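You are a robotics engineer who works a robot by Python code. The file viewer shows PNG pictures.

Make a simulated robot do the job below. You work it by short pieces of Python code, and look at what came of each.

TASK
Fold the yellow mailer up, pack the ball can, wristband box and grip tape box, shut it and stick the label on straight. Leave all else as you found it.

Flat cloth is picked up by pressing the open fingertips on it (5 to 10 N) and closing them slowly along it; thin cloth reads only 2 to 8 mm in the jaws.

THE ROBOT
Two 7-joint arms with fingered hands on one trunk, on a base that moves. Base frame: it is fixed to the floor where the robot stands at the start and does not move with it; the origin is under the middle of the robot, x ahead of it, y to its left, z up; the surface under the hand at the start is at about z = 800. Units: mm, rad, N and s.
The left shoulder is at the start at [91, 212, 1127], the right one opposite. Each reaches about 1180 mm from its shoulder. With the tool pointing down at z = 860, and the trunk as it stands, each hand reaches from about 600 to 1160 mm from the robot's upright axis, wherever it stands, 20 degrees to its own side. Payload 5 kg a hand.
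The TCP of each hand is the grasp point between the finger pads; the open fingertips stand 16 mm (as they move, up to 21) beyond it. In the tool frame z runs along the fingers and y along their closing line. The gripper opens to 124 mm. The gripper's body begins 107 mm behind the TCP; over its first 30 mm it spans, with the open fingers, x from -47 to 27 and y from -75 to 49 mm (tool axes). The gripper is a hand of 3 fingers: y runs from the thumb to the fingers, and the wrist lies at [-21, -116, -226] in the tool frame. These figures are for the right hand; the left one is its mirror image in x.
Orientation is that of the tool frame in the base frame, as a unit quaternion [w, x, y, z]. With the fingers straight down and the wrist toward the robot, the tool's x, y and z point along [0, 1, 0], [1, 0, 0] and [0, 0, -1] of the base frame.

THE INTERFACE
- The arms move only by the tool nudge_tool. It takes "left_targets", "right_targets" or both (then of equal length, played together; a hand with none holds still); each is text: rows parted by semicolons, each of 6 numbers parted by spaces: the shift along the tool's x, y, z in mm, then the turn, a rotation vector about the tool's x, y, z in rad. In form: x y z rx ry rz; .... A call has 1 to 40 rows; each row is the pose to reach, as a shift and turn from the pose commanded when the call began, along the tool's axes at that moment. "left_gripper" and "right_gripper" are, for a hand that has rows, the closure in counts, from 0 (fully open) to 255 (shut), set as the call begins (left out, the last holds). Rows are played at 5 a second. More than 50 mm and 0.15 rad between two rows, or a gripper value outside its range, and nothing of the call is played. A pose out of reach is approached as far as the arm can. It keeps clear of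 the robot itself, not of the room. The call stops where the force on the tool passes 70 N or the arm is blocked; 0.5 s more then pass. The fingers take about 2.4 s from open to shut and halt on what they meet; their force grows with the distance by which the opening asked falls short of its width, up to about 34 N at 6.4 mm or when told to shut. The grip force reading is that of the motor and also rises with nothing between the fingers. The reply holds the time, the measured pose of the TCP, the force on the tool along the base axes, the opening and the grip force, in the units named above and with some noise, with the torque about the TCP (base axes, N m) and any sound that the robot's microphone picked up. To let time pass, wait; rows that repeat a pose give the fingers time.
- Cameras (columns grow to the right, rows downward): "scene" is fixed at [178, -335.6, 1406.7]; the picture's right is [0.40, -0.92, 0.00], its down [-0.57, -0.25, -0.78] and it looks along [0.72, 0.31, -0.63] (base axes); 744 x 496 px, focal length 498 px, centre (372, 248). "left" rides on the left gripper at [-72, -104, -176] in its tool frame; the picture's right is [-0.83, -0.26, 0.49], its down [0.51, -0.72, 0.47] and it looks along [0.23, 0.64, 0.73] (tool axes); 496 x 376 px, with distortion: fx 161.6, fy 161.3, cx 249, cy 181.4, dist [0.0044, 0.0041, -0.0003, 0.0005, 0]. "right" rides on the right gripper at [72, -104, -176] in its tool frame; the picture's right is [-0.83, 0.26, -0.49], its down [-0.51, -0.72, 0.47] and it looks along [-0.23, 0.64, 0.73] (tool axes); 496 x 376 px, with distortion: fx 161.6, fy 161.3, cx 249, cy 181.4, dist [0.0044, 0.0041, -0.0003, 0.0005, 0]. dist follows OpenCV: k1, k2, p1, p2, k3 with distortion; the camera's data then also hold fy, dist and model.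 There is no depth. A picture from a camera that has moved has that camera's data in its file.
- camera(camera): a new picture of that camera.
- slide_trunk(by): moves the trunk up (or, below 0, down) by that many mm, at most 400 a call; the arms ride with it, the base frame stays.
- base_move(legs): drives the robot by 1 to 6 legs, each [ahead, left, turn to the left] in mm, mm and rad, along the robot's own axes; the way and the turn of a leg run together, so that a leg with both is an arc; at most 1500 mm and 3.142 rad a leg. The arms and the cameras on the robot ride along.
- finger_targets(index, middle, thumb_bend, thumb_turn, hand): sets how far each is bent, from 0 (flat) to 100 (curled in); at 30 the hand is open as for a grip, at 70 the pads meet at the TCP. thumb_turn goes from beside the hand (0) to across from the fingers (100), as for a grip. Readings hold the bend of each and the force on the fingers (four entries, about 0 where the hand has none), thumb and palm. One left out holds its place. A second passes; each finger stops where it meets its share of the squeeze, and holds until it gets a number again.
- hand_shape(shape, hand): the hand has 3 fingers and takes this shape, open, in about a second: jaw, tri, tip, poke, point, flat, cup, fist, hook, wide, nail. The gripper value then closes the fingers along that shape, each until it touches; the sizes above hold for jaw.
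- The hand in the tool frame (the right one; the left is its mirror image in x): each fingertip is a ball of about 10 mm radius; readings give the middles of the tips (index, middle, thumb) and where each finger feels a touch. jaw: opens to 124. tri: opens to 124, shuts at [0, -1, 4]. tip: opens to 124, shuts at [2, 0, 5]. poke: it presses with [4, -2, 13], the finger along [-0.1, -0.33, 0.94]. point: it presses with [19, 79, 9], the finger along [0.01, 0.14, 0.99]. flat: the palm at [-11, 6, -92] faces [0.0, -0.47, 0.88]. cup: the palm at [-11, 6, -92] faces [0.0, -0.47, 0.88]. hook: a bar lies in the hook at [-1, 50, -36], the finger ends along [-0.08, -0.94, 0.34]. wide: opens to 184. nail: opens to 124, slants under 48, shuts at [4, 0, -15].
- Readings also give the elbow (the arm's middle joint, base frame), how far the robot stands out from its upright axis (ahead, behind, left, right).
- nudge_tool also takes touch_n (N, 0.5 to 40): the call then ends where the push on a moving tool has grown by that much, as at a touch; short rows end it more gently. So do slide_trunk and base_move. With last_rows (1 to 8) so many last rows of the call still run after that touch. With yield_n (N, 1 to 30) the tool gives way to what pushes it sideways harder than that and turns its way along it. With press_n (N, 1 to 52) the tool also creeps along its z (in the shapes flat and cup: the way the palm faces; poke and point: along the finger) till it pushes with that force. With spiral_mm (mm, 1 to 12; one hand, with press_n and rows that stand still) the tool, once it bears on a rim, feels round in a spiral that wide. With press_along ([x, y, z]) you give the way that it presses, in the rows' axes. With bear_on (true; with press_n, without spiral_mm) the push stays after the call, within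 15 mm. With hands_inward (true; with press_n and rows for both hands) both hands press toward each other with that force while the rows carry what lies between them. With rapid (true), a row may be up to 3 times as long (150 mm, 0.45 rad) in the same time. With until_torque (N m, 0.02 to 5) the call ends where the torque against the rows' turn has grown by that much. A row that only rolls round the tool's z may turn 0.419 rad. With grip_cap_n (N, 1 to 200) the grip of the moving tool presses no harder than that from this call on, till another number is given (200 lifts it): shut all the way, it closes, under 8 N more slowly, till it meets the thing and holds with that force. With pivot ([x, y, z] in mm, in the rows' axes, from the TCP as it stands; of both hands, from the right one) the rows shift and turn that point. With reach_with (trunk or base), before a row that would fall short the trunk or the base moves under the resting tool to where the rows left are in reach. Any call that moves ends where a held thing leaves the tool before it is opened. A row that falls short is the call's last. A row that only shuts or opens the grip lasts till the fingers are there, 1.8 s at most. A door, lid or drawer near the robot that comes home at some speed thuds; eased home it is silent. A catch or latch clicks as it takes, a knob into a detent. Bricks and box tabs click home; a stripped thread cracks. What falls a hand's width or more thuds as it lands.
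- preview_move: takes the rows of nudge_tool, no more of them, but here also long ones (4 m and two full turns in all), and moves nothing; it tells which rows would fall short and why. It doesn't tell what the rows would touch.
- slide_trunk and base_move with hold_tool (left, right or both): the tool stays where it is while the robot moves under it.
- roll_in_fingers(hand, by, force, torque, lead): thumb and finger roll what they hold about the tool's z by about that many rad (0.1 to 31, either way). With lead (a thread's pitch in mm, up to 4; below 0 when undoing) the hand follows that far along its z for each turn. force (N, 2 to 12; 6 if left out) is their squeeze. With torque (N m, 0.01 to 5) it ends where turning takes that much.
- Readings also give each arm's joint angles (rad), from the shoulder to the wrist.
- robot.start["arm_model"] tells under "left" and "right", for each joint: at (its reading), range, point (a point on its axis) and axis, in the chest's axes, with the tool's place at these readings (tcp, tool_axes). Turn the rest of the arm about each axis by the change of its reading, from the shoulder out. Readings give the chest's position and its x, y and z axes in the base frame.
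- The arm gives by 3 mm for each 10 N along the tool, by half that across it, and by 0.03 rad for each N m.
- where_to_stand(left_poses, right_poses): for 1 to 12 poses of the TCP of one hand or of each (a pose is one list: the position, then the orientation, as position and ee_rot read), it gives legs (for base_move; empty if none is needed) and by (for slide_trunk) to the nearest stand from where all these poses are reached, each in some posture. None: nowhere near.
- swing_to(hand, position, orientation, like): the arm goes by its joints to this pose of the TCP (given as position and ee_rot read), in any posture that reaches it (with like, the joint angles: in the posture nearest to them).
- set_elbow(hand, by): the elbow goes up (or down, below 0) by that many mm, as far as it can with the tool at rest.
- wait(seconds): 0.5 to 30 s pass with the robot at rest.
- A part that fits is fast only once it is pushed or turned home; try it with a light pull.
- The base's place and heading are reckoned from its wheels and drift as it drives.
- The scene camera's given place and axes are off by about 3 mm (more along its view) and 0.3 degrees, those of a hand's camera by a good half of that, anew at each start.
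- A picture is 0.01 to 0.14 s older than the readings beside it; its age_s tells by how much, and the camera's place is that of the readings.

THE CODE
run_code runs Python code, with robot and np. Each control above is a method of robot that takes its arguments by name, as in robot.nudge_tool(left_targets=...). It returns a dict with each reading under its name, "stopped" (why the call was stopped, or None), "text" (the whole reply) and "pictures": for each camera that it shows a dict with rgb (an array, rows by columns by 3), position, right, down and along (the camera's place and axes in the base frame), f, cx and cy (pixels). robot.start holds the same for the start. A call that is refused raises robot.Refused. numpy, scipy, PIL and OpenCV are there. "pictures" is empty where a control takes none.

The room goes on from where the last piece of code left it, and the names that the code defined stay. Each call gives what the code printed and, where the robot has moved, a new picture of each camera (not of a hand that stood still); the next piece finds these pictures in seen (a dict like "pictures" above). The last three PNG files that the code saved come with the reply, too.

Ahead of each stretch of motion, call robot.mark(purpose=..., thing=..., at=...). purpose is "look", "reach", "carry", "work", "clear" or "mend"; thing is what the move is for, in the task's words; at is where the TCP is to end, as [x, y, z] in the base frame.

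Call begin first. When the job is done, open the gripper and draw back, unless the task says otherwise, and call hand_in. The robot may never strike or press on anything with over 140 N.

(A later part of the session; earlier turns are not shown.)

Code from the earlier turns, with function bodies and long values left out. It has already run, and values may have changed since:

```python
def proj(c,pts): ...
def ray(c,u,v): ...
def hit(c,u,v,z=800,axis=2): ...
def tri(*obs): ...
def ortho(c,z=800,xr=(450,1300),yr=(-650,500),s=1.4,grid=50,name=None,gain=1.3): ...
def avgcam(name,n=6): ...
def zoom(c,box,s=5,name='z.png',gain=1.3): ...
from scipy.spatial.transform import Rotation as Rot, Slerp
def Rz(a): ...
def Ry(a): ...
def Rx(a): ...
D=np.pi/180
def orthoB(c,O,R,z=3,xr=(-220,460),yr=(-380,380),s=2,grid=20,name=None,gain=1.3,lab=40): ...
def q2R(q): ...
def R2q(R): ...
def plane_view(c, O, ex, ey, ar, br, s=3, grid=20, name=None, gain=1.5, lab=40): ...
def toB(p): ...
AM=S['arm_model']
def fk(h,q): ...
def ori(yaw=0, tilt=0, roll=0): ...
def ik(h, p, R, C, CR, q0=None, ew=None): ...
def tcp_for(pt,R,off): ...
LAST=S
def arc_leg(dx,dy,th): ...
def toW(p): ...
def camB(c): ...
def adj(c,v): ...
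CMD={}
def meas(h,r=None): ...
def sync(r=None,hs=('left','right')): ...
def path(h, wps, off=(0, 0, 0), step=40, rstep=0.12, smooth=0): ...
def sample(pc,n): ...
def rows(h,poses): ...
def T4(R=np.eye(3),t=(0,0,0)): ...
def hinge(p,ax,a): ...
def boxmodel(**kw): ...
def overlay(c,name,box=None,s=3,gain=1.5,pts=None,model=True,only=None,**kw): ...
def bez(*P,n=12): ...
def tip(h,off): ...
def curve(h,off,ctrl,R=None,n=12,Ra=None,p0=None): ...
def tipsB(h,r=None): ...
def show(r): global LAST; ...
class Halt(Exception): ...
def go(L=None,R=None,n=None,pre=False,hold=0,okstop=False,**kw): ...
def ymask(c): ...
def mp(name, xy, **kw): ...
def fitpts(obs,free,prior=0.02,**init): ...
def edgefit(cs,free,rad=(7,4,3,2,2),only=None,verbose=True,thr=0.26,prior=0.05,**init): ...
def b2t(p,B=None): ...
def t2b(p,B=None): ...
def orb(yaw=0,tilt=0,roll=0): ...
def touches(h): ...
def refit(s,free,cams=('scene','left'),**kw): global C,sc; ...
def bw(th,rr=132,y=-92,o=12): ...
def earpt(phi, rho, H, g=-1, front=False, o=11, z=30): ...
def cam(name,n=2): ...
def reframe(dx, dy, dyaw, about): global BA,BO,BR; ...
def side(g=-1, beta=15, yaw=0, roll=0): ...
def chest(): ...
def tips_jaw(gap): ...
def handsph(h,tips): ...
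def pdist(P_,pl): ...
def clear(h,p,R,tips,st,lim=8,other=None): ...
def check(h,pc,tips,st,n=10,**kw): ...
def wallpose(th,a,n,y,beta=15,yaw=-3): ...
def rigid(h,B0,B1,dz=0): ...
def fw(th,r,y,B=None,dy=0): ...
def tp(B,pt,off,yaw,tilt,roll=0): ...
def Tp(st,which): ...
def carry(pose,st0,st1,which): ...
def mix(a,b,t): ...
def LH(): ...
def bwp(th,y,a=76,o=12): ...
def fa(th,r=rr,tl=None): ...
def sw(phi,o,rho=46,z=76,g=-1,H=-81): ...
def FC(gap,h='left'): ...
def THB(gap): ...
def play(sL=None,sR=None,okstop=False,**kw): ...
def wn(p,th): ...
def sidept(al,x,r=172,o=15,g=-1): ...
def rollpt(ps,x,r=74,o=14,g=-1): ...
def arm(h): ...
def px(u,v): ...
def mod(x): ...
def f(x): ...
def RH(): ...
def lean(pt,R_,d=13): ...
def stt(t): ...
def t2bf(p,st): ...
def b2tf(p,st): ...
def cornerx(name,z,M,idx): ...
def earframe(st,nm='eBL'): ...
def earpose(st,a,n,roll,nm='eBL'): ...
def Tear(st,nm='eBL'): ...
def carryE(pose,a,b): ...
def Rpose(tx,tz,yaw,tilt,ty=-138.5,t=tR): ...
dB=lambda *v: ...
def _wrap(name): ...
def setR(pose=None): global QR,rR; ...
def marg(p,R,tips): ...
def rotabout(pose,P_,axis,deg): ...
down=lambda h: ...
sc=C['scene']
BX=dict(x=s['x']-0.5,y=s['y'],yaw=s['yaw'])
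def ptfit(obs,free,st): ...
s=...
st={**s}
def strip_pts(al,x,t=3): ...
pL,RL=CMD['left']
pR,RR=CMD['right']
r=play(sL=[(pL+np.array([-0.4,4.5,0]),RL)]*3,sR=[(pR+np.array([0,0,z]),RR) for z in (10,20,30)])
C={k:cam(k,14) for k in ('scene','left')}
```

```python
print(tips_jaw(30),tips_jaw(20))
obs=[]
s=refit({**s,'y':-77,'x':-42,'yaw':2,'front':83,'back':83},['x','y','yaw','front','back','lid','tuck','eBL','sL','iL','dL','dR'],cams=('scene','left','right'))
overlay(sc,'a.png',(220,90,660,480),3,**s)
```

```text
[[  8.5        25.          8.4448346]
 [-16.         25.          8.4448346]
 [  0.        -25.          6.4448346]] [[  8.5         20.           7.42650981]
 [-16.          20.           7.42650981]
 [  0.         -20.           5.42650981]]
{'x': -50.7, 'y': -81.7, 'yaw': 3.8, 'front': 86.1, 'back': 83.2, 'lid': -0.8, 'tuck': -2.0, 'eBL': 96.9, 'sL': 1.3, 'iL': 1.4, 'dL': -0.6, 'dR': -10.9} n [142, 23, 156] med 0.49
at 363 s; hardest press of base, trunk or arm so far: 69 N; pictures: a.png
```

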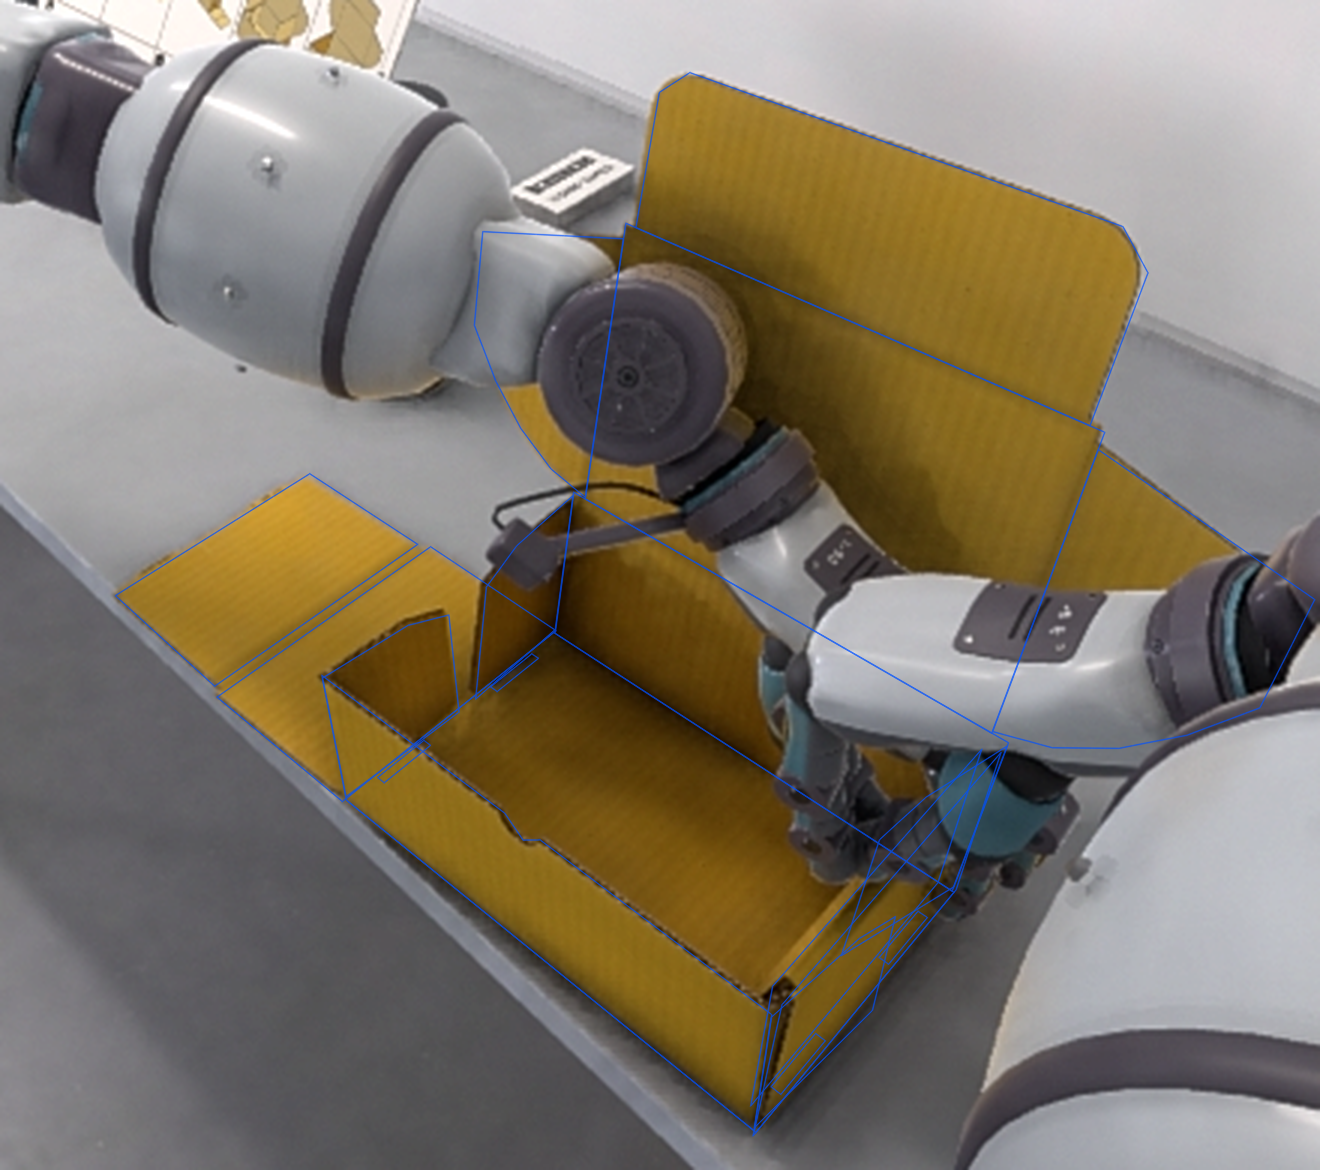

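```python
sp={**s,'x':-50,'y':-66,'yaw':4.5,'pitch':0,'z':0,'roll':0,'front':90,'back':84}
def pressR(st,yaw=0,tilt=25,gap=30,dz=0,dx=0):
    R=ori(st['yaw']+yaw,tilt,0);T=tips_jaw(gap)
    th=b2tf(np.array([-81-1.5-10.5+dx,0,0]),st)
    # middle tip over the strip, thumb just outside the upright front wall
    v=Rz(-st['yaw']*D)@R@(T[1]-T[2])
    pm=np.array([-93+dx+v[0],-120.0,112+dz])
    return b2tf(pm,st)-R@T[1],R
LHs=(meas('left')[0],meas('left')[1],np.array([[-8,4,4.],[15,5,5],[0,-23,4]]))
print(np.array(AM['right']['range']).round(2).tolist())
for yaw,tilt in ((0,25),(0,32),(-10,30),(5,30)):
    p,R=pressR(sp,yaw,tilt)
    print(yaw,tilt,p.round(),[t2bf(p+R@t,sp).round().tolist() for t in tips_jaw(30)],clear('right',p,R,tips_jaw(30),sp,lim=10,other=LHs))
    q,e,pts=ik('right',p,R,*chest(),q0=np.array(LAST['right_joint angles']));print('  ',q.round(2),round(e,1),pts[3].round(),pts[5].round())
    pc=path('right',[(p+np.array([0,0,30.]),R)]);go(R=pc,pre=True)
```

```text
[[-1.15, 2.97], [-0.4, 2.57], [-2.57, 2.57], [0.03, 2.51], [-2.86, 2.86], [-2.01, 2.01], [-3.0, 3.0]]
0 25 [-115. -175.  109.] [[-47.0, -96.0, 112.0], [-47.0, -120.0, 112.0], [-93.0, -104.0, 93.0]] ['front:thT 0', 'eFR:midT 7', 'sR:midT -0', 'iR:midT -2']
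   [ 1.07  1.54 -1.19  2.22 -0.06 -0.59  1.56] 0.0 [-635. -455.  447.] [-313. -212.  265.]
14 every row is in reach
0 32 [-117. -176.  106.] [[-50.0, -95.0, 112.0], [-50.0, -120.0, 112.0], [-93.0, -104.0, 87.0]] ['front:thT 0', 'eFR:midT 6', 'sR:midT -0', 'iR:midT -2']
   [ 1.    1.54 -1.2   2.22 -0.42 -0.62  1.86] 0.0 [-639. -455.  445.] [-332. -214.  236.]
14 every row is in reach
-10 30 [-117. -171.  107.] [[-48.0, -96.0, 112.0], [-52.0, -120.0, 112.0], [-93.0, -97.0, 89.0]] ['front:thT 0', 'eFR:midT 6', 'sR:midT -0', 'iR:midT -2']
   [ 1.    1.49 -1.17  2.27 -0.24 -0.86  1.74] 0.0 [-623. -452.  424.] [-331. -172.  244.]
16 every row is in reach
5 30 [-116. -178.  107.] [[-50.0, -96.0, 112.0], [-47.0, -120.0, 112.0], [-93.0, -108.0, 89.0]] ['front:thT 0', 'eFR:midT 7', 'sR:midT -0', 'iR:midT -2']
   [ 1.03  1.56 -1.2   2.18 -0.39 -0.48  1.81] 0.0 [-644. -456.  454.] [-323. -234.  244.]
14 every row is in reach
at 363 s; hardest press of base, trunk or arm so far: 69 N; pictures: scene
```

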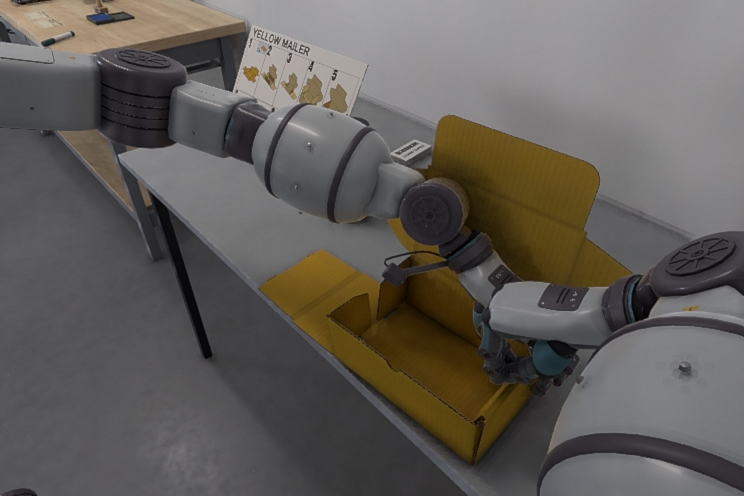

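```python
pR,RR=CMD['right'];pL,RL=CMD['left']
p1,R1=pressR(sp,0,31,dz=10,dx=-24)
Rm=Slerp([0,1],Rot.from_matrix(np.array([RR,R1])))([0.15,0.55]).as_matrix()
pc=path('right',[(pR+np.array([-12,3,14.]),Rm[0]),(p1+np.array([8,-8,30.]),Rm[1]),(p1+np.array([-2,0,10.]),R1),(p1,R1)],rstep=0.14)
n=int(np.ceil(pc[1][-1]));print(n)
for i,q in enumerate(sample(pc,n)):
    o=clear('right',*q,tips_jaw(min(30,10*(i+1))),s,lim=8,other=LH())
    if o: print(i,o)
robot.mark(purpose='mend',thing='right double wall, pinched shut again',at=toW(p1).tolist())
sR=sample(pc,n);sL=[(pL+np.array([0,-3.,2.5])*min(1,(i+1)/3),RL) for i in range(n)]
print(LAST['left_shape'])
```

```text
13
0 ['otherhand:mid 6']
wide
at 363 s; hardest press of base, trunk or arm so far: 69 N; pictures: none, as the robot has not moved
```

```python
r=play(sL=sL,sR=sR,left_gripper=255,right_gripper=195,grip_cap_n=6)
s=refit({**s,'y':-69,'x':-50,'yaw':4.5},['x','y','yaw','front','back','lid','tuck','eBL','sL','iL','dL','dR'],cams=('scene','left','right'))
overlay(sc,'a.png',(220,90,660,480),3,**s)
zoom(C['left'],(200,100,380,270),6,'b.png',gain=2.0)
overlay(C['right'],'c.png',(100,80,400,330),4,**s)
for h in ('right','left'):
    p,R=meas(h)
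    for k in (h+'_touch',h+'_fingertips'):
        if k in LAST: print(k,[t2bf(p+R@np.array(v),{**s,'pitch':0,'z':0,'roll':0}).round(1).tolist() if v else None for v in LAST[k]])
```

```text
t=367.3 stop=None
 left: B[   0.9 -193.9   52.7] F[-0.6 -0.1 -0.1] gap 22.1 g 5.7 elb[-211.  359.  334.] ff[1.2, 0.2, 0.0, 0.0, 1.2, 0.0] tips[[-6, -213, 52], [18, -212, 55], [0, -177, 45]]
 right: B[-141.1 -178.1  115.7] F[-0.5 -0.3 -1. ] gap 26.9 g 0.1 elb[-649. -456.  473.] ff[0.1, 0.1, 0.1, 0.0, 0.1, 0.1] tips[[-119, -168, 124], [-117, -192, 123], [-161, -179, 100]]
   left_touch [[-7.5, 9.3, 1.6], None, [-1.3, -8.8, 5.7]]
{'x': -54.5, 'y': -76.3, 'yaw': 3.1, 'front': 89.0, 'back': 81.0, 'lid': 0.7, 'tuck': 1.6, 'eBL': 95.8, 'sL': 1.5, 'iL': -1.2, 'dL': -0.1, 'dR': -8.6} n [103, 25, 114] med 0.5
right_fingertips [[-69.1, -87.6, 124.1], [-68.6, -111.7, 123.2], [-111.8, -97.1, 99.8]]
left_touch [[41.6, -130.0, 52.9], None, [48.2, -113.4, 44.8]]
left_fingertips [[41.3, -138.7, 52.3], [64.6, -139.8, 54.9], [48.5, -103.9, 45.0]]
at 367 s; hardest press of base, trunk or arm so far: 69 N; pictures: scene, right, left, a.png, b.png, c.png
```

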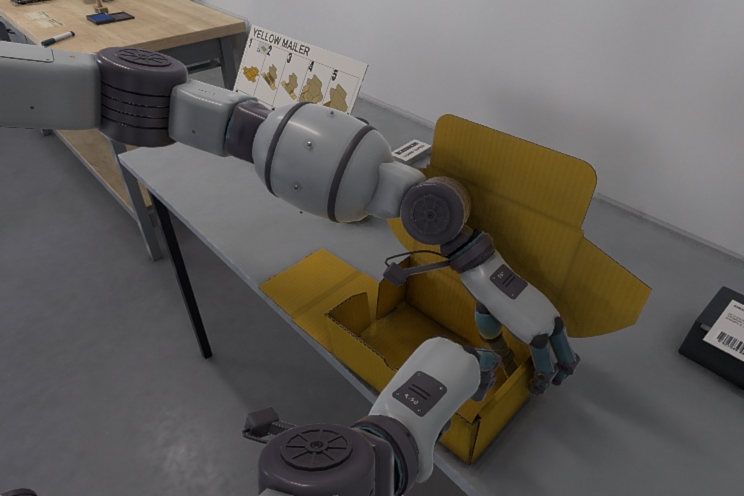

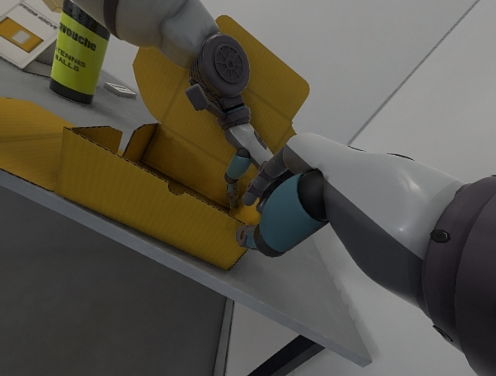

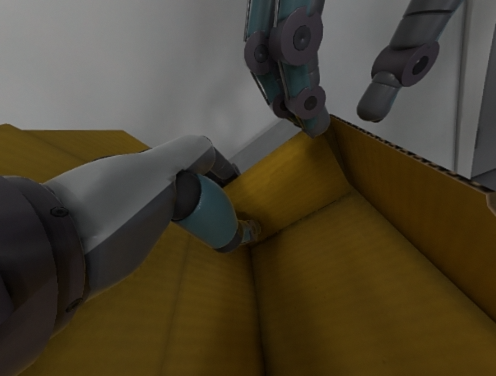

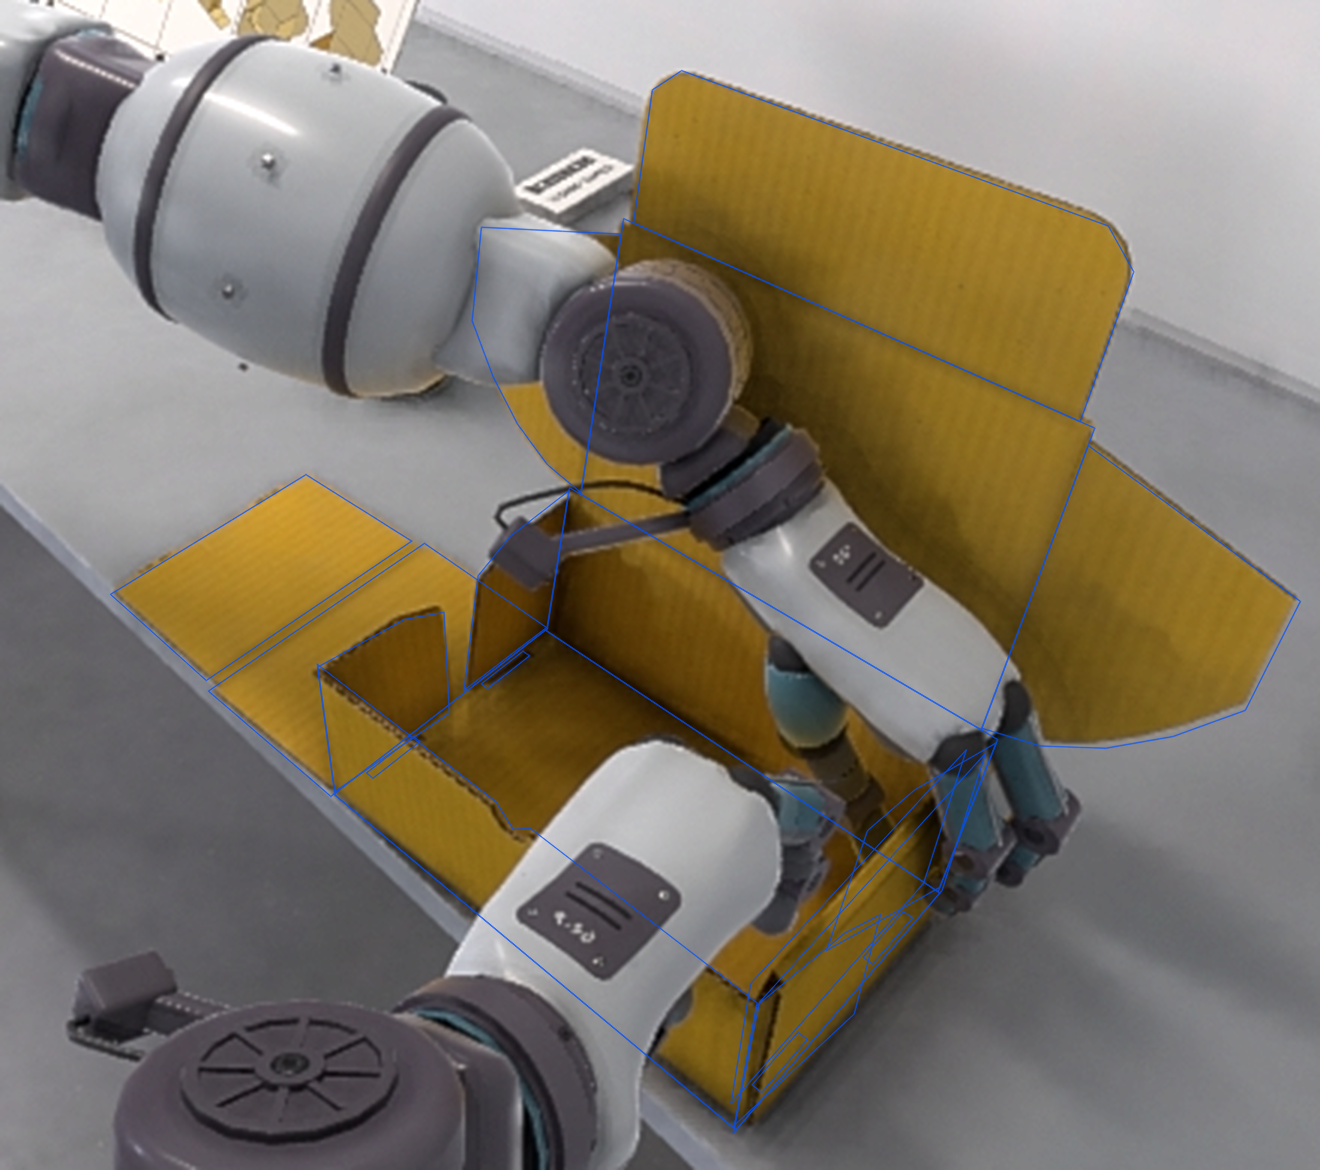

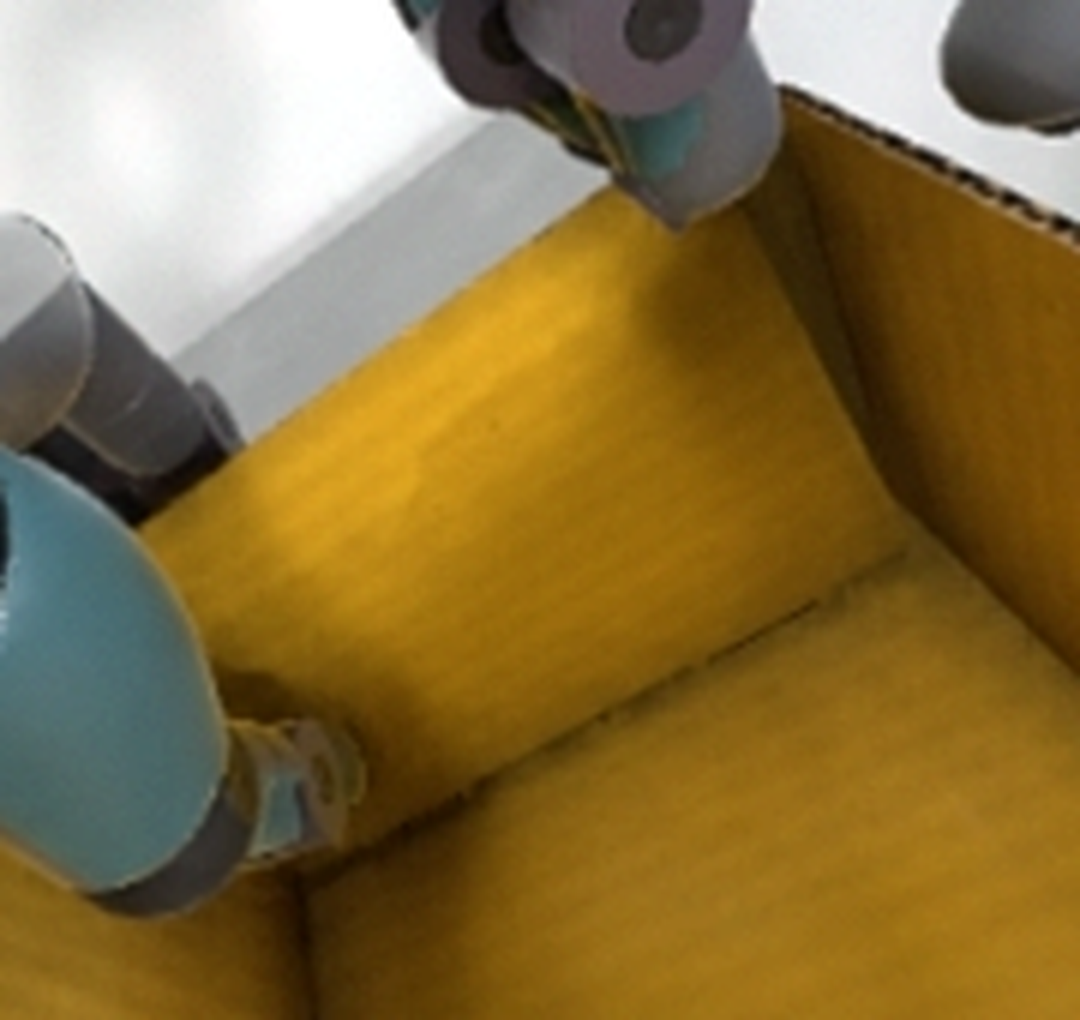

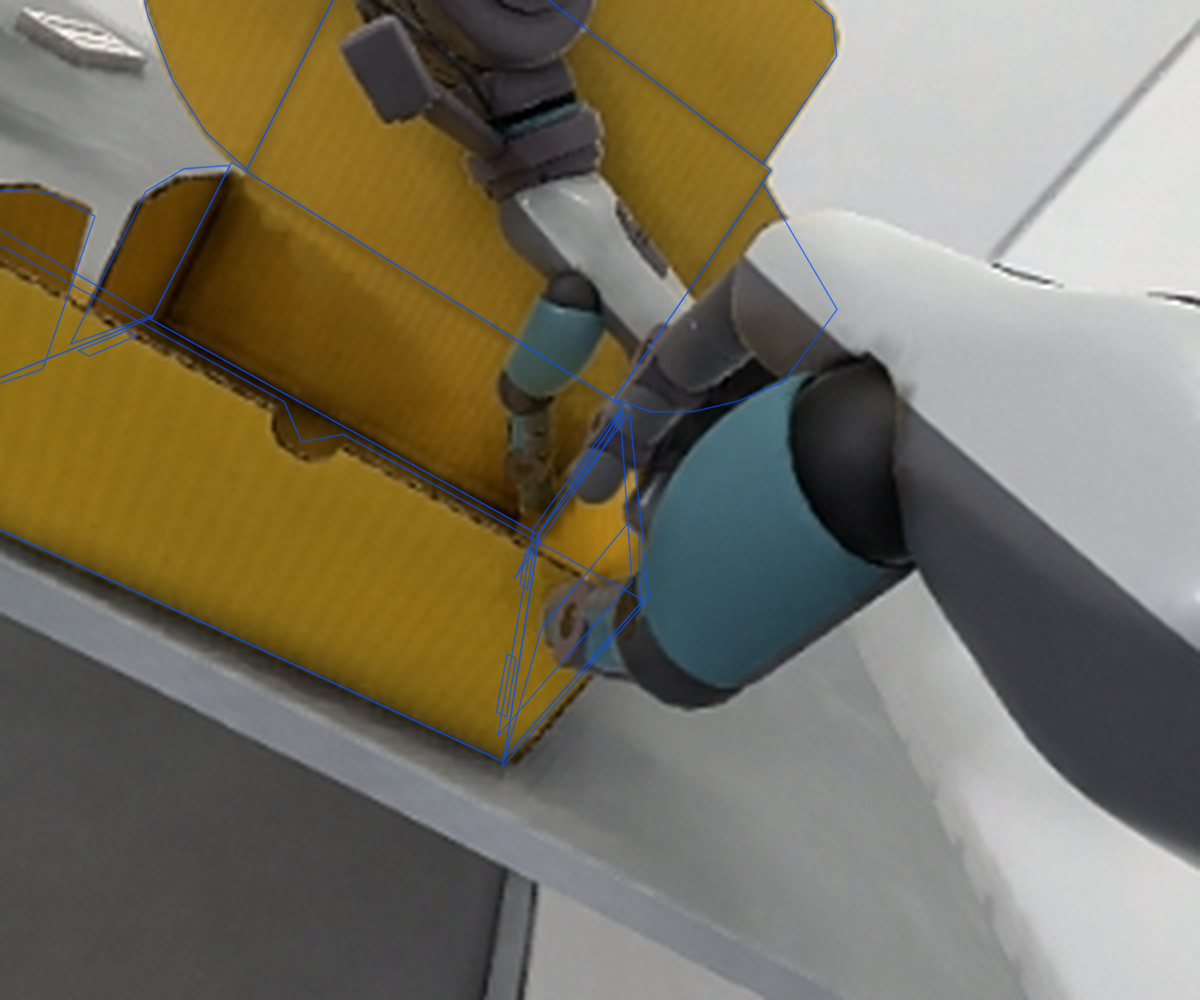

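```python
cA=cam('left',14)
zoom(cA,(285,175,365,230),16,'a.png',gain=2.4)
sync(LAST,['left']);pL,RL=CMD['left']
robot.mark(purpose='work',thing='press the right inner wall out against the ears',at=toW(pL).tolist())
r=play(sL=[(pL,RL)]*4,left_gripper=255,grip_cap_n=10)
cB=cam('left',14)
zoom(cB,(285,175,365,230),16,'b.png',gain=2.4)
zoom(cB,(200,100,380,270),6,'c.png',gain=2.0)
for h in ('left',):
    p,R=meas(h)
    for k in (h+'_touch',h+'_fingertips'):
        if k in LAST: print(k,[t2bf(p+R@np.array(v),{**s,'pitch':0,'z':0,'roll':0}).round(1).tolist() if v else None for v in LAST[k]])
```

```text
t=368.6 stop=None
 left: B[   0.8 -194.    52.5] F[-0.3 -0.6 -0.9] gap 14.7 g 9.9 elb[-210.  359.  337.] ff[3.9, 1.0, 0.0, 0.1, 4.8, 0.0] tips[[-7, -208, 53], [19, -208, 55], [-1, -182, 47]]
 right: B[-141.1 -178.2  115.6] F[ 0.5 -0.3  0.3] gap 26.9 g 0.1 elb[-649. -456.  473.] ff[0.0, 0.0, 0.1, 0.1, 0.1, 0.0] tips[[-119, -168, 124], [-117, -192, 123], [-161, -179, 100]]
   left_mean force [0.03, -0.09, -0.45]
   left_touch [[-9.1, 6.2, 1.1], [15.8, 5.8, 0.5], [-0.6, -4.3, 3.9]]
   right_mean force [0.19, -0.25, 0.08]
left_touch [[39.9, -127.1, 52.2], [64.7, -125.9, 54.9], [48.6, -117.4, 47.6]]
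left_fingertips [[40.3, -134.3, 52.9], [65.8, -135.0, 55.0], [47.7, -108.4, 46.8]]
at 369 s; hardest press of base, trunk or arm so far: 69 N; pictures: scene, left, a.png, b.png, c.png
```

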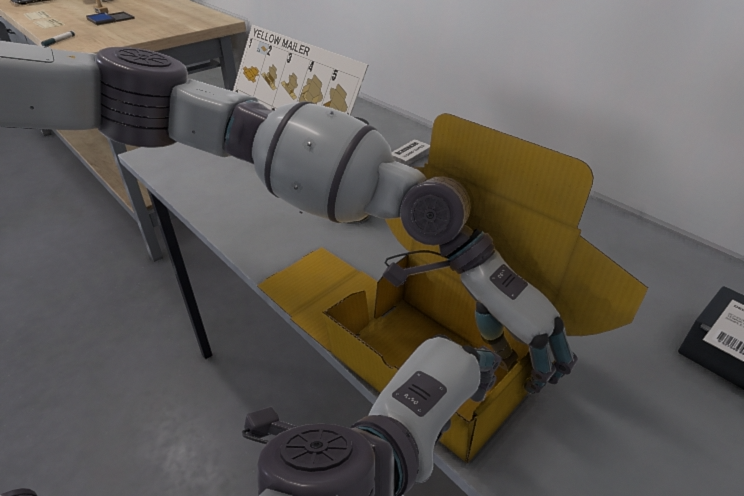

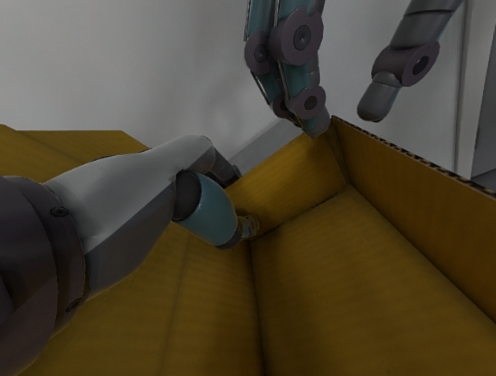

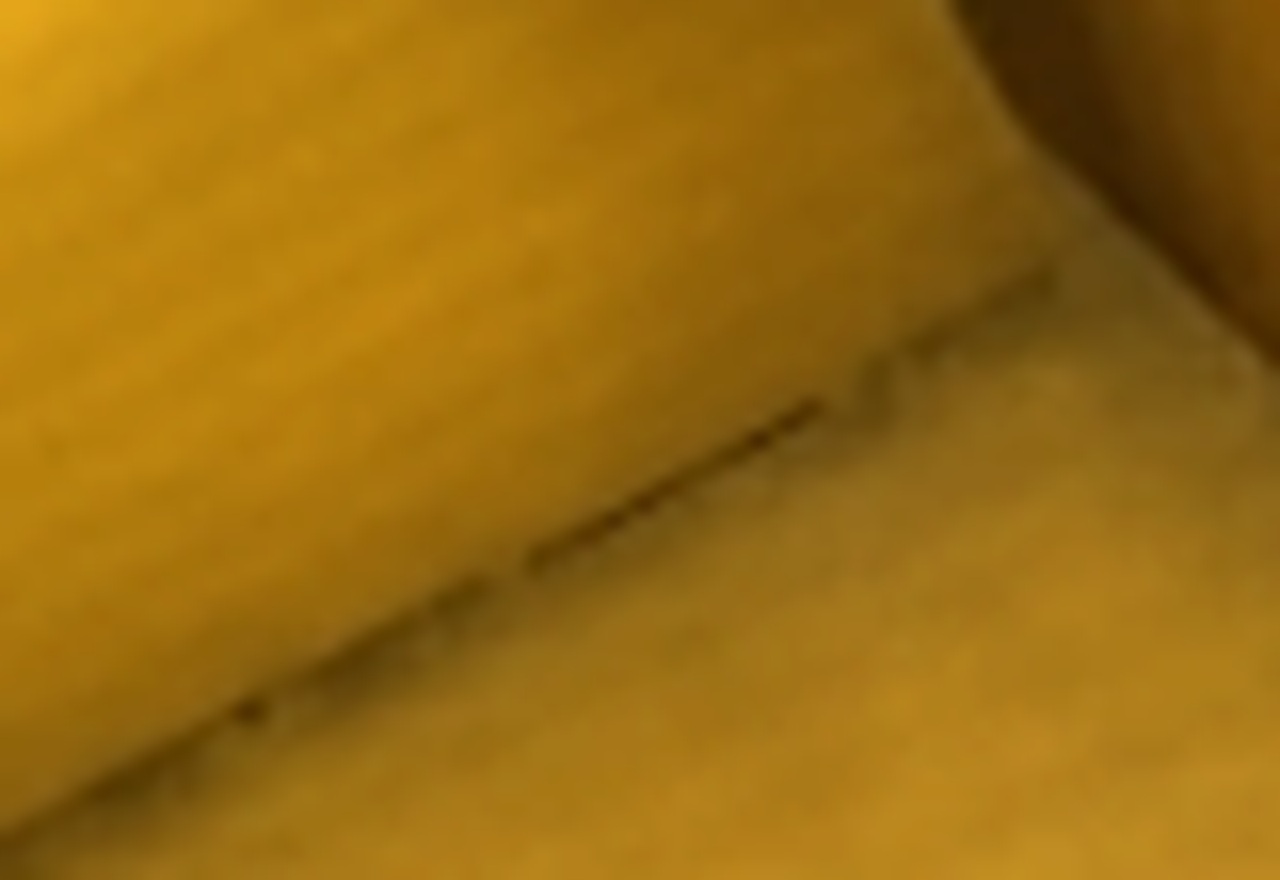

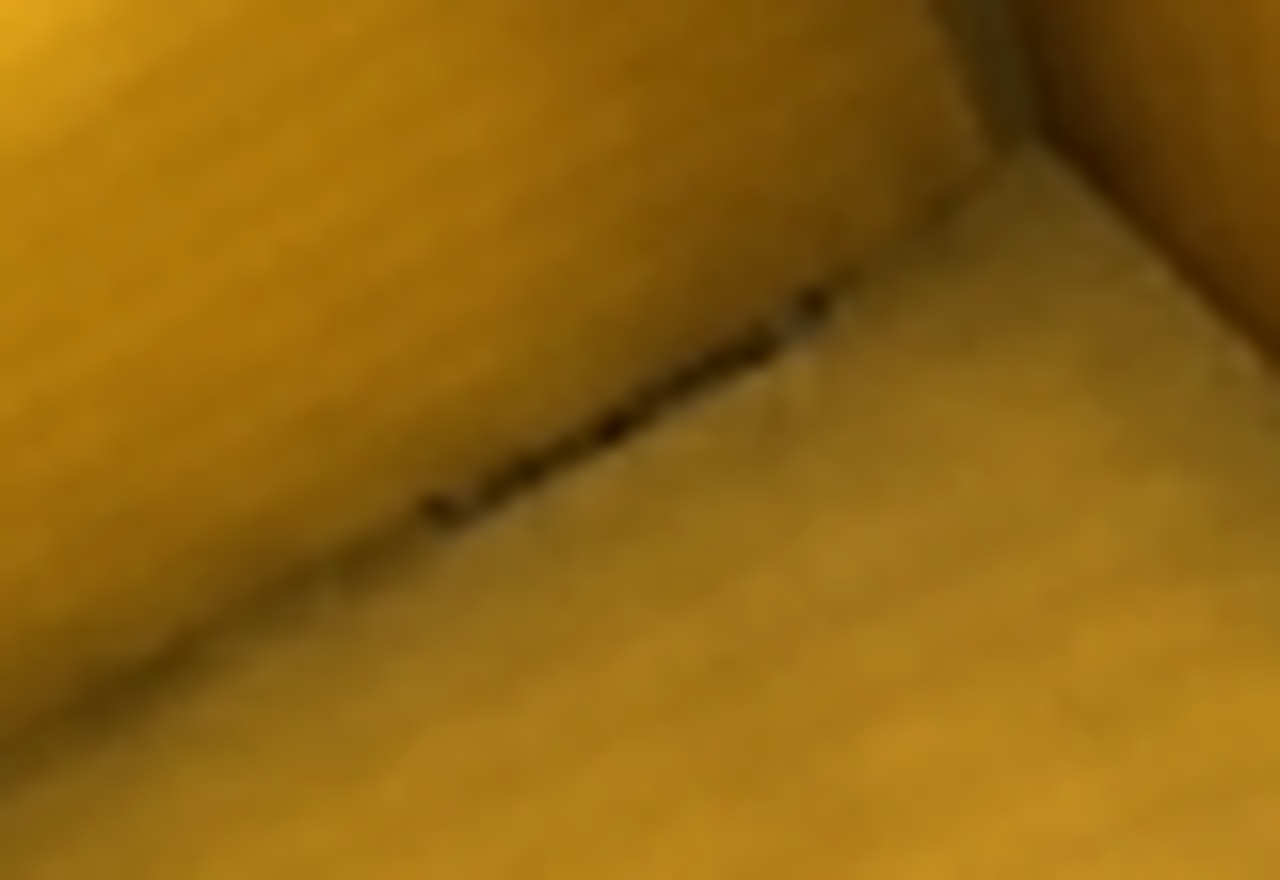

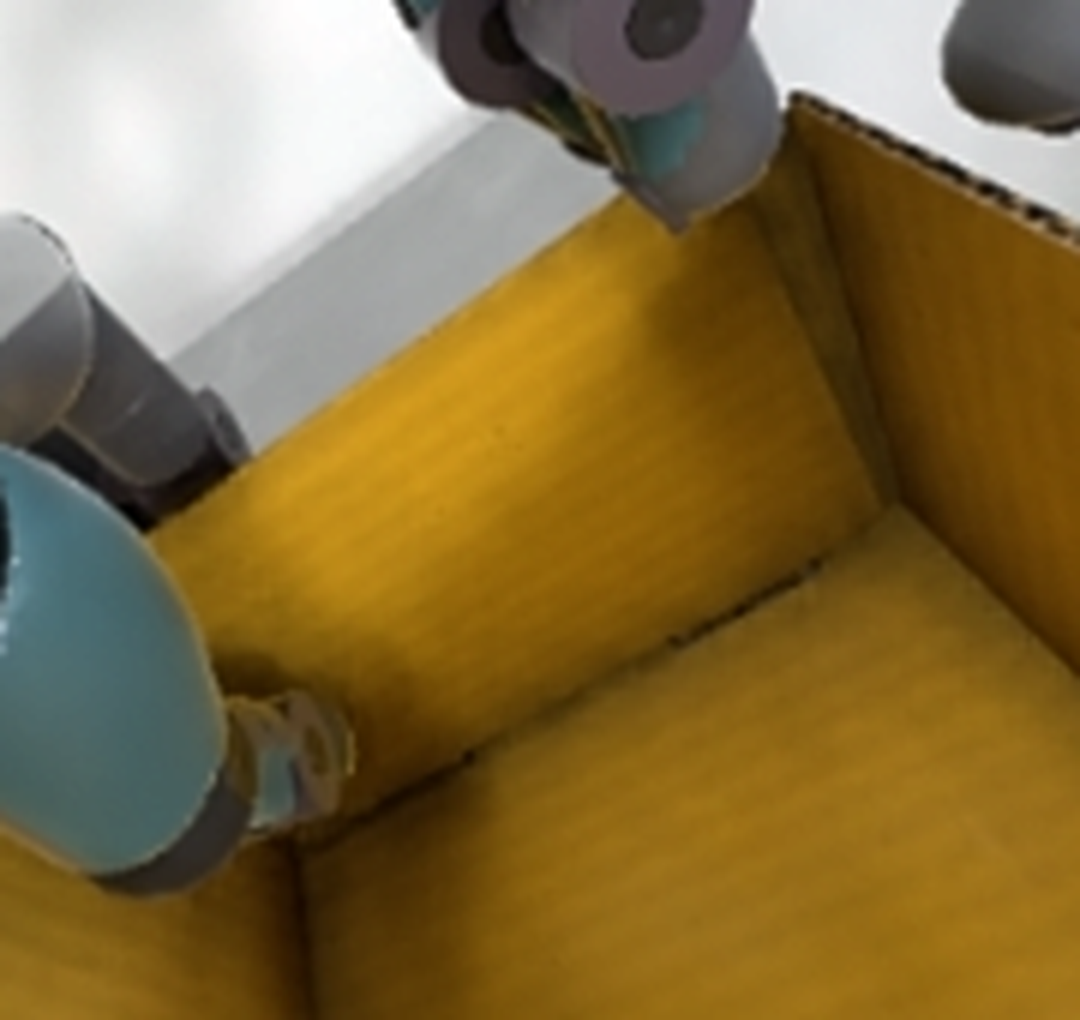

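```python
C={k:cam(k,4) for k in ('scene','left','right')};sc=C['scene']
zoom(sc,(240,220,560,480),4,'a.png',gain=1.6)
zoom(C['right'],(40,100,300,300),5,'b.png',gain=2.0)
zoom(C['left'],(200,90,400,290),5,'c.png',gain=2.0)
print(touches('left'))
```

```text
[[-8.0, -201.0, 52.0], [17.0, -199.0, 55.0], [0.0, -191.0, 48.0]]
at 369 s; hardest press of base, trunk or arm so far: 69 N; pictures: a.png, b.png, c.png
```

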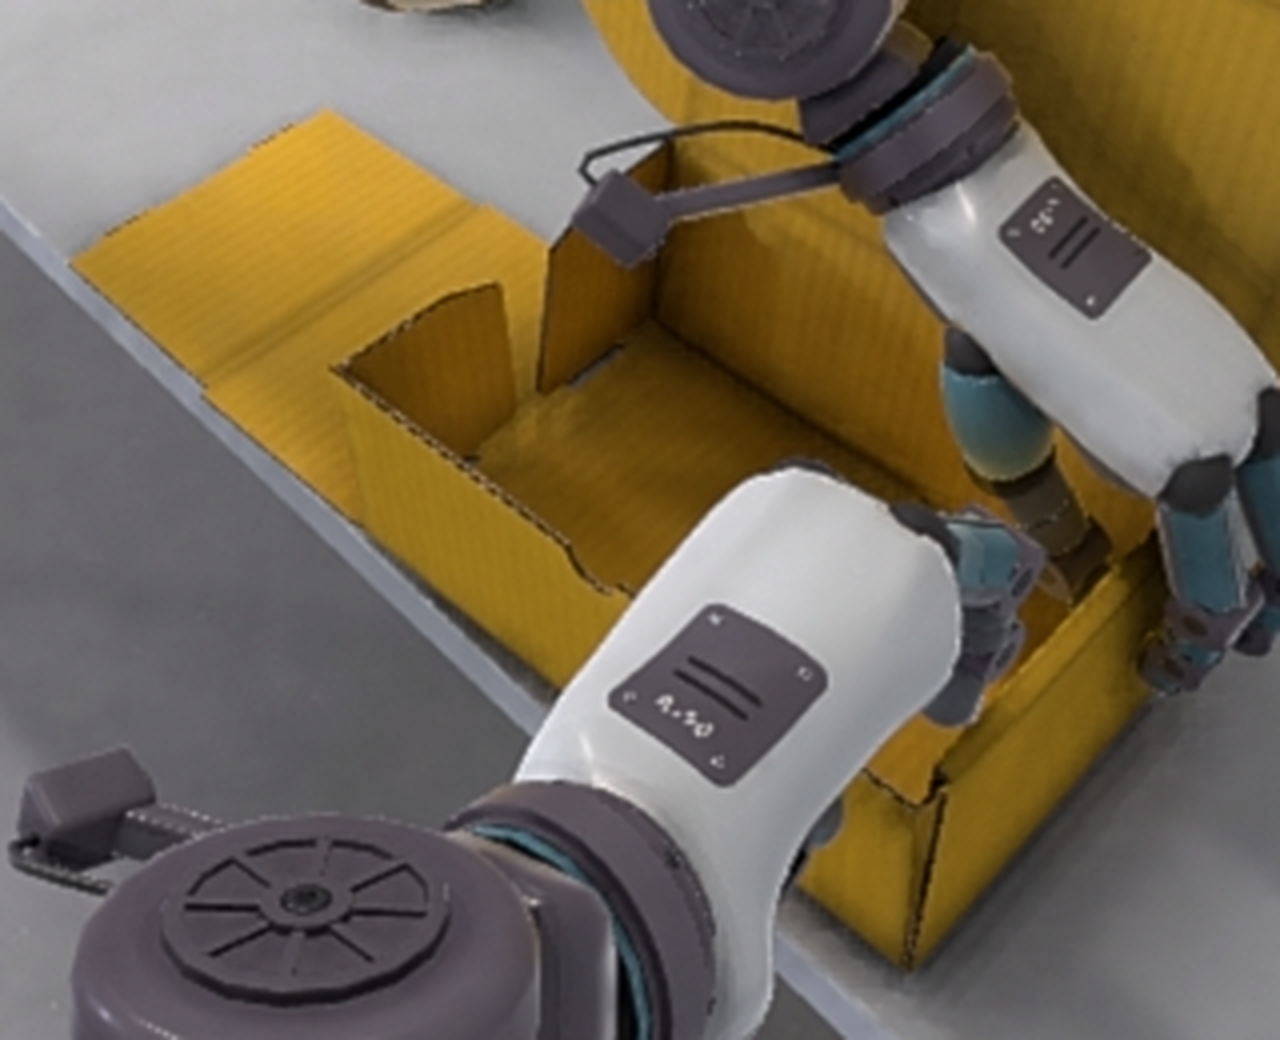

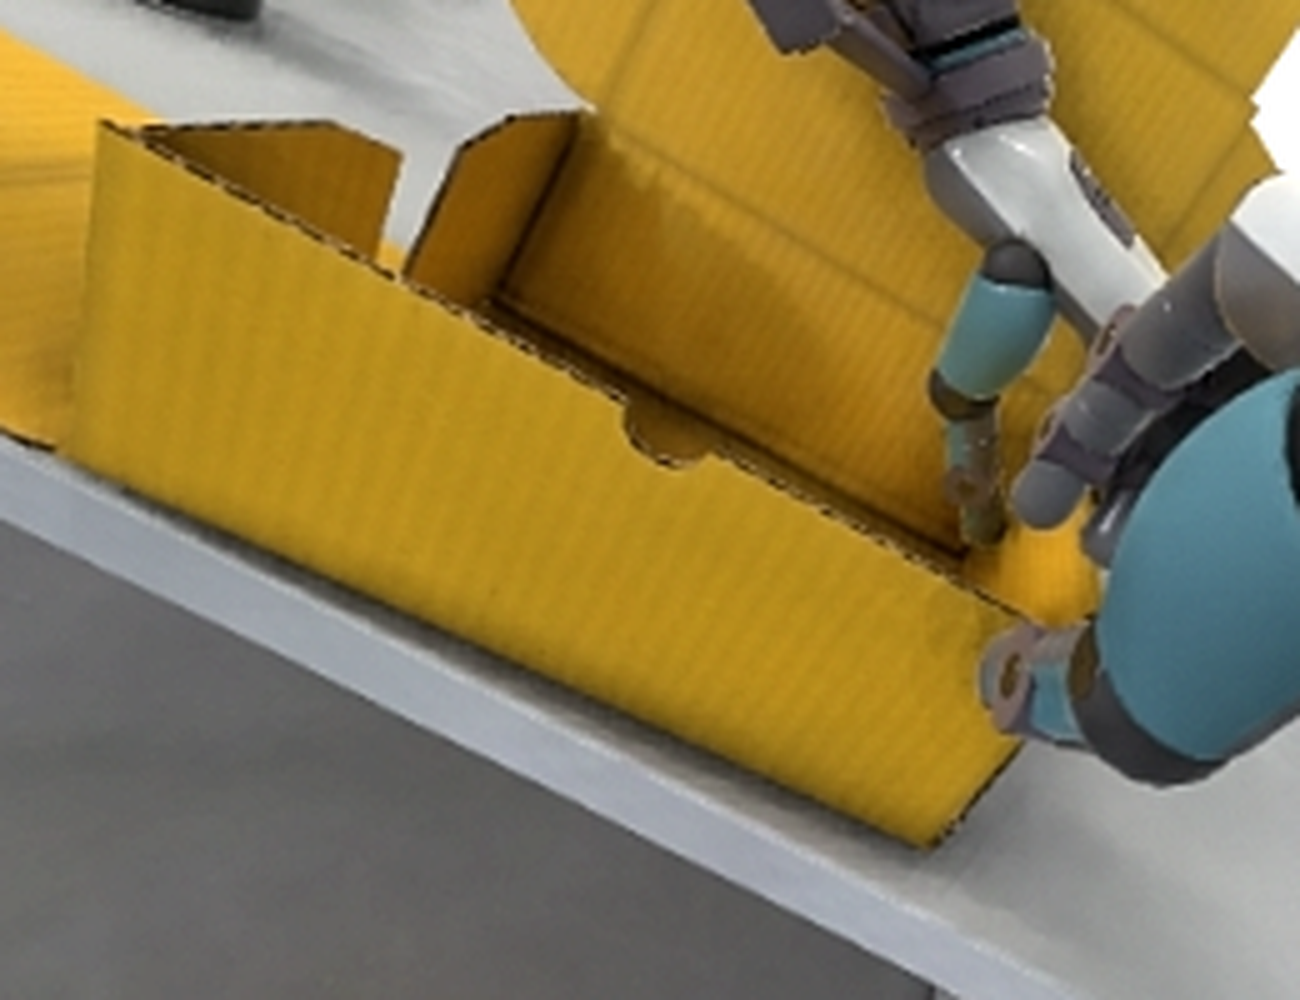

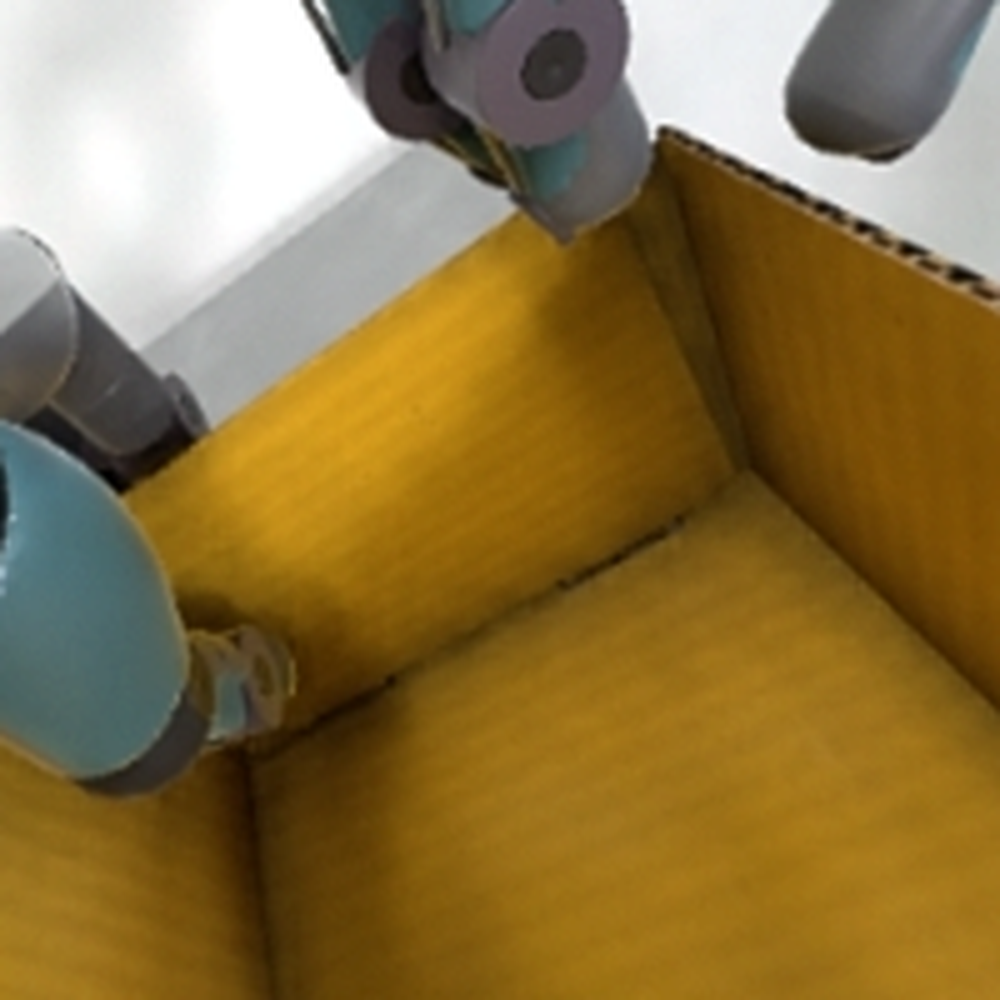

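```python
a=lambda u,v:(240+u/4,220+v/4); b=lambda u,v:(40+u/5,100+v/5); c=lambda u,v:(200+u/5,90+v/5)
obs=[(sc,'front',0,a(908,968)),(sc,'front',6,a(922,806)),(sc,'front',2,a(333,370)),(sc,'base',2,a(653,318)),(sc,'iL',1,a(70,262)),(sc,'iL',2,a(328,110)),(sc,'sL',1,a(203,398)),
(C['right'],'front',0,b(930,850)),(C['right'],'front',2,b(103,122)),(C['right'],'front',1,b(58,450)),(C['right'],'back',2,b(590,108)),(C['left'],'front',6,c(660,128)),(sc,'back',2,a(672,140))]
s3=ptfit(obs,['x','y','z','yaw','pitch','roll','front','back','sL'],{**s,'front':84})
s3f=ptfit(obs,['x','y','yaw','front','back','sL'],{**s3,'pitch':0,'roll':0,'z':0})
p,R=meas('left');print([t2bf(p+R@np.array(v),s3f).round(1).tolist() for v in LAST['left_touch']])
print(tri((sc,*a(922,806)),(C['left'],*c(660,128))), tri((sc,*a(908,968)),(C['right'],*b(930,850))),tri((sc,*a(333,370)),(C['right'],*b(103,122))))
```

```text
{'x': -50.6, 'y': -74.1, 'z': -1.0, 'yaw': 3.4, 'pitch': -0.1, 'roll': -0.7, 'front': 84.2, 'back': 83.8, 'sL': 3.5} [-1.2 -0.1 -1.1  1.1 -0.3 -0.3 -1.4  1.  -0.3  0.4  0.1 -0.  -0.6 -0.8
 -0.7 -3.5  2.9  0.4  5.   1.5 -2.7 -0.2 -0.2 -0.4  0.1 -1.4]
{'x': -50.6, 'y': -74.7, 'yaw': 3.5, 'front': 83.4, 'back': 85.0, 'sL': 2.2} [-0.7  0.4 -0.2  3.1 -0.3 -0.3 -1.3  0.2 -0.5  0.5 -0.   0.  -0.7 -1.2
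 -0.5 -3.3  4.1 -0.6  5.9  0.3 -2.  -0.8 -0.1 -1.1  0.1 -1.6]
[[35.1, -128.7, 52.2], [59.8, -127.7, 54.9], [43.8, -119.1, 47.6]]
(array([-133.3134095 , -203.66219028,  101.19528209]), [0.9, 0.9]) (array([-124.98362412, -206.97241916,    1.09245373]), [2.7, 2.7]) (array([-148.3498927 ,   49.51898406,   95.92430936]), [1.1, 1.1])
at 369 s; hardest press of base, trunk or arm so far: 69 N; pictures: none, as the robot has not moved
```

```python
s={**s3f,'lid':-1,'tuck':0};BX.update(x=s['x'],y=s['y'],yaw=s['yaw'])
T=np.array(LAST['right_fingertips']);R=ori(s['yaw'],31,0)
v=Rz(-s['yaw']*D)@R@(T[1]-T[2]);print(v)
def pr(dx,z): return (b2tf(np.array([-92.5+dx+v[0],-121,z]),s)-R@T[1],R)
sync(LAST,['right'])
pc=path('right',[pr(-12,120),pr(0,118.5)],step=8)
robot.mark(purpose='work',thing='front wall upright, right inner wall down into its slots',at=toW(pr(0,112)[0]).tolist())
r=go(R=pc,grip_cap_n=200)
for h in ('right',):
    p,R_=meas(h)
    for k in (h+'_touch',h+'_fingertips'):
        if k in LAST: print(k,[t2bf(p+R_@np.array(v_),s).round(1).tolist() if v_ else None for v_ in LAST[k]])
C={k:cam(k,4) for k in ('scene','left')};sc=C['scene']
zoom(sc,(400,300,580,480),6,'a.png',gain=1.6)
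zoom(C['left'],(200,90,400,290),5,'c.png',gain=2.0)
```

```text
[ 42.67111608 -15.6         23.53945311]
t=369.9 stop=None
 left: B[   2.6 -192.6   52.7] F[ 3.1 -0.6 -1.1] gap 8.7 g 9.6 elb[-210.  359.  337.] ff[5.0, 2.4, 0.0, 0.0, 6.4, 0.1] tips[[-5, -206, 52], [18, -205, 53], [2, -181, 46]]
 right: B[-114.2 -184.4  112.3] F[-2.4 -0.5  0.1] gap 27.3 g 0.1 elb[-645. -456.  452.] ff[0.0, 0.0, 0.0, 0.0, 2.4, 0.1] tips[[-92, -174, 121], [-90, -198, 120], [-135, -185, 95]]
   left_touch [[-8.1, 5.2, 2.2], [14.6, 5.8, 2.0], [-1.6, -5.4, 4.5]]
   right_touch [None, None, [0.0, -19.3, 9.0]]
right_touch [None, None, [-82.1, -105.7, 94.6]]
right_fingertips [[-47.2, -96.8, 120.7], [-47.2, -120.9, 120.0], [-91.2, -105.3, 94.6]]
at 370 s; hardest press of base, trunk or arm so far: 69 N; pictures: scene, right, left, a.png, c.png
```

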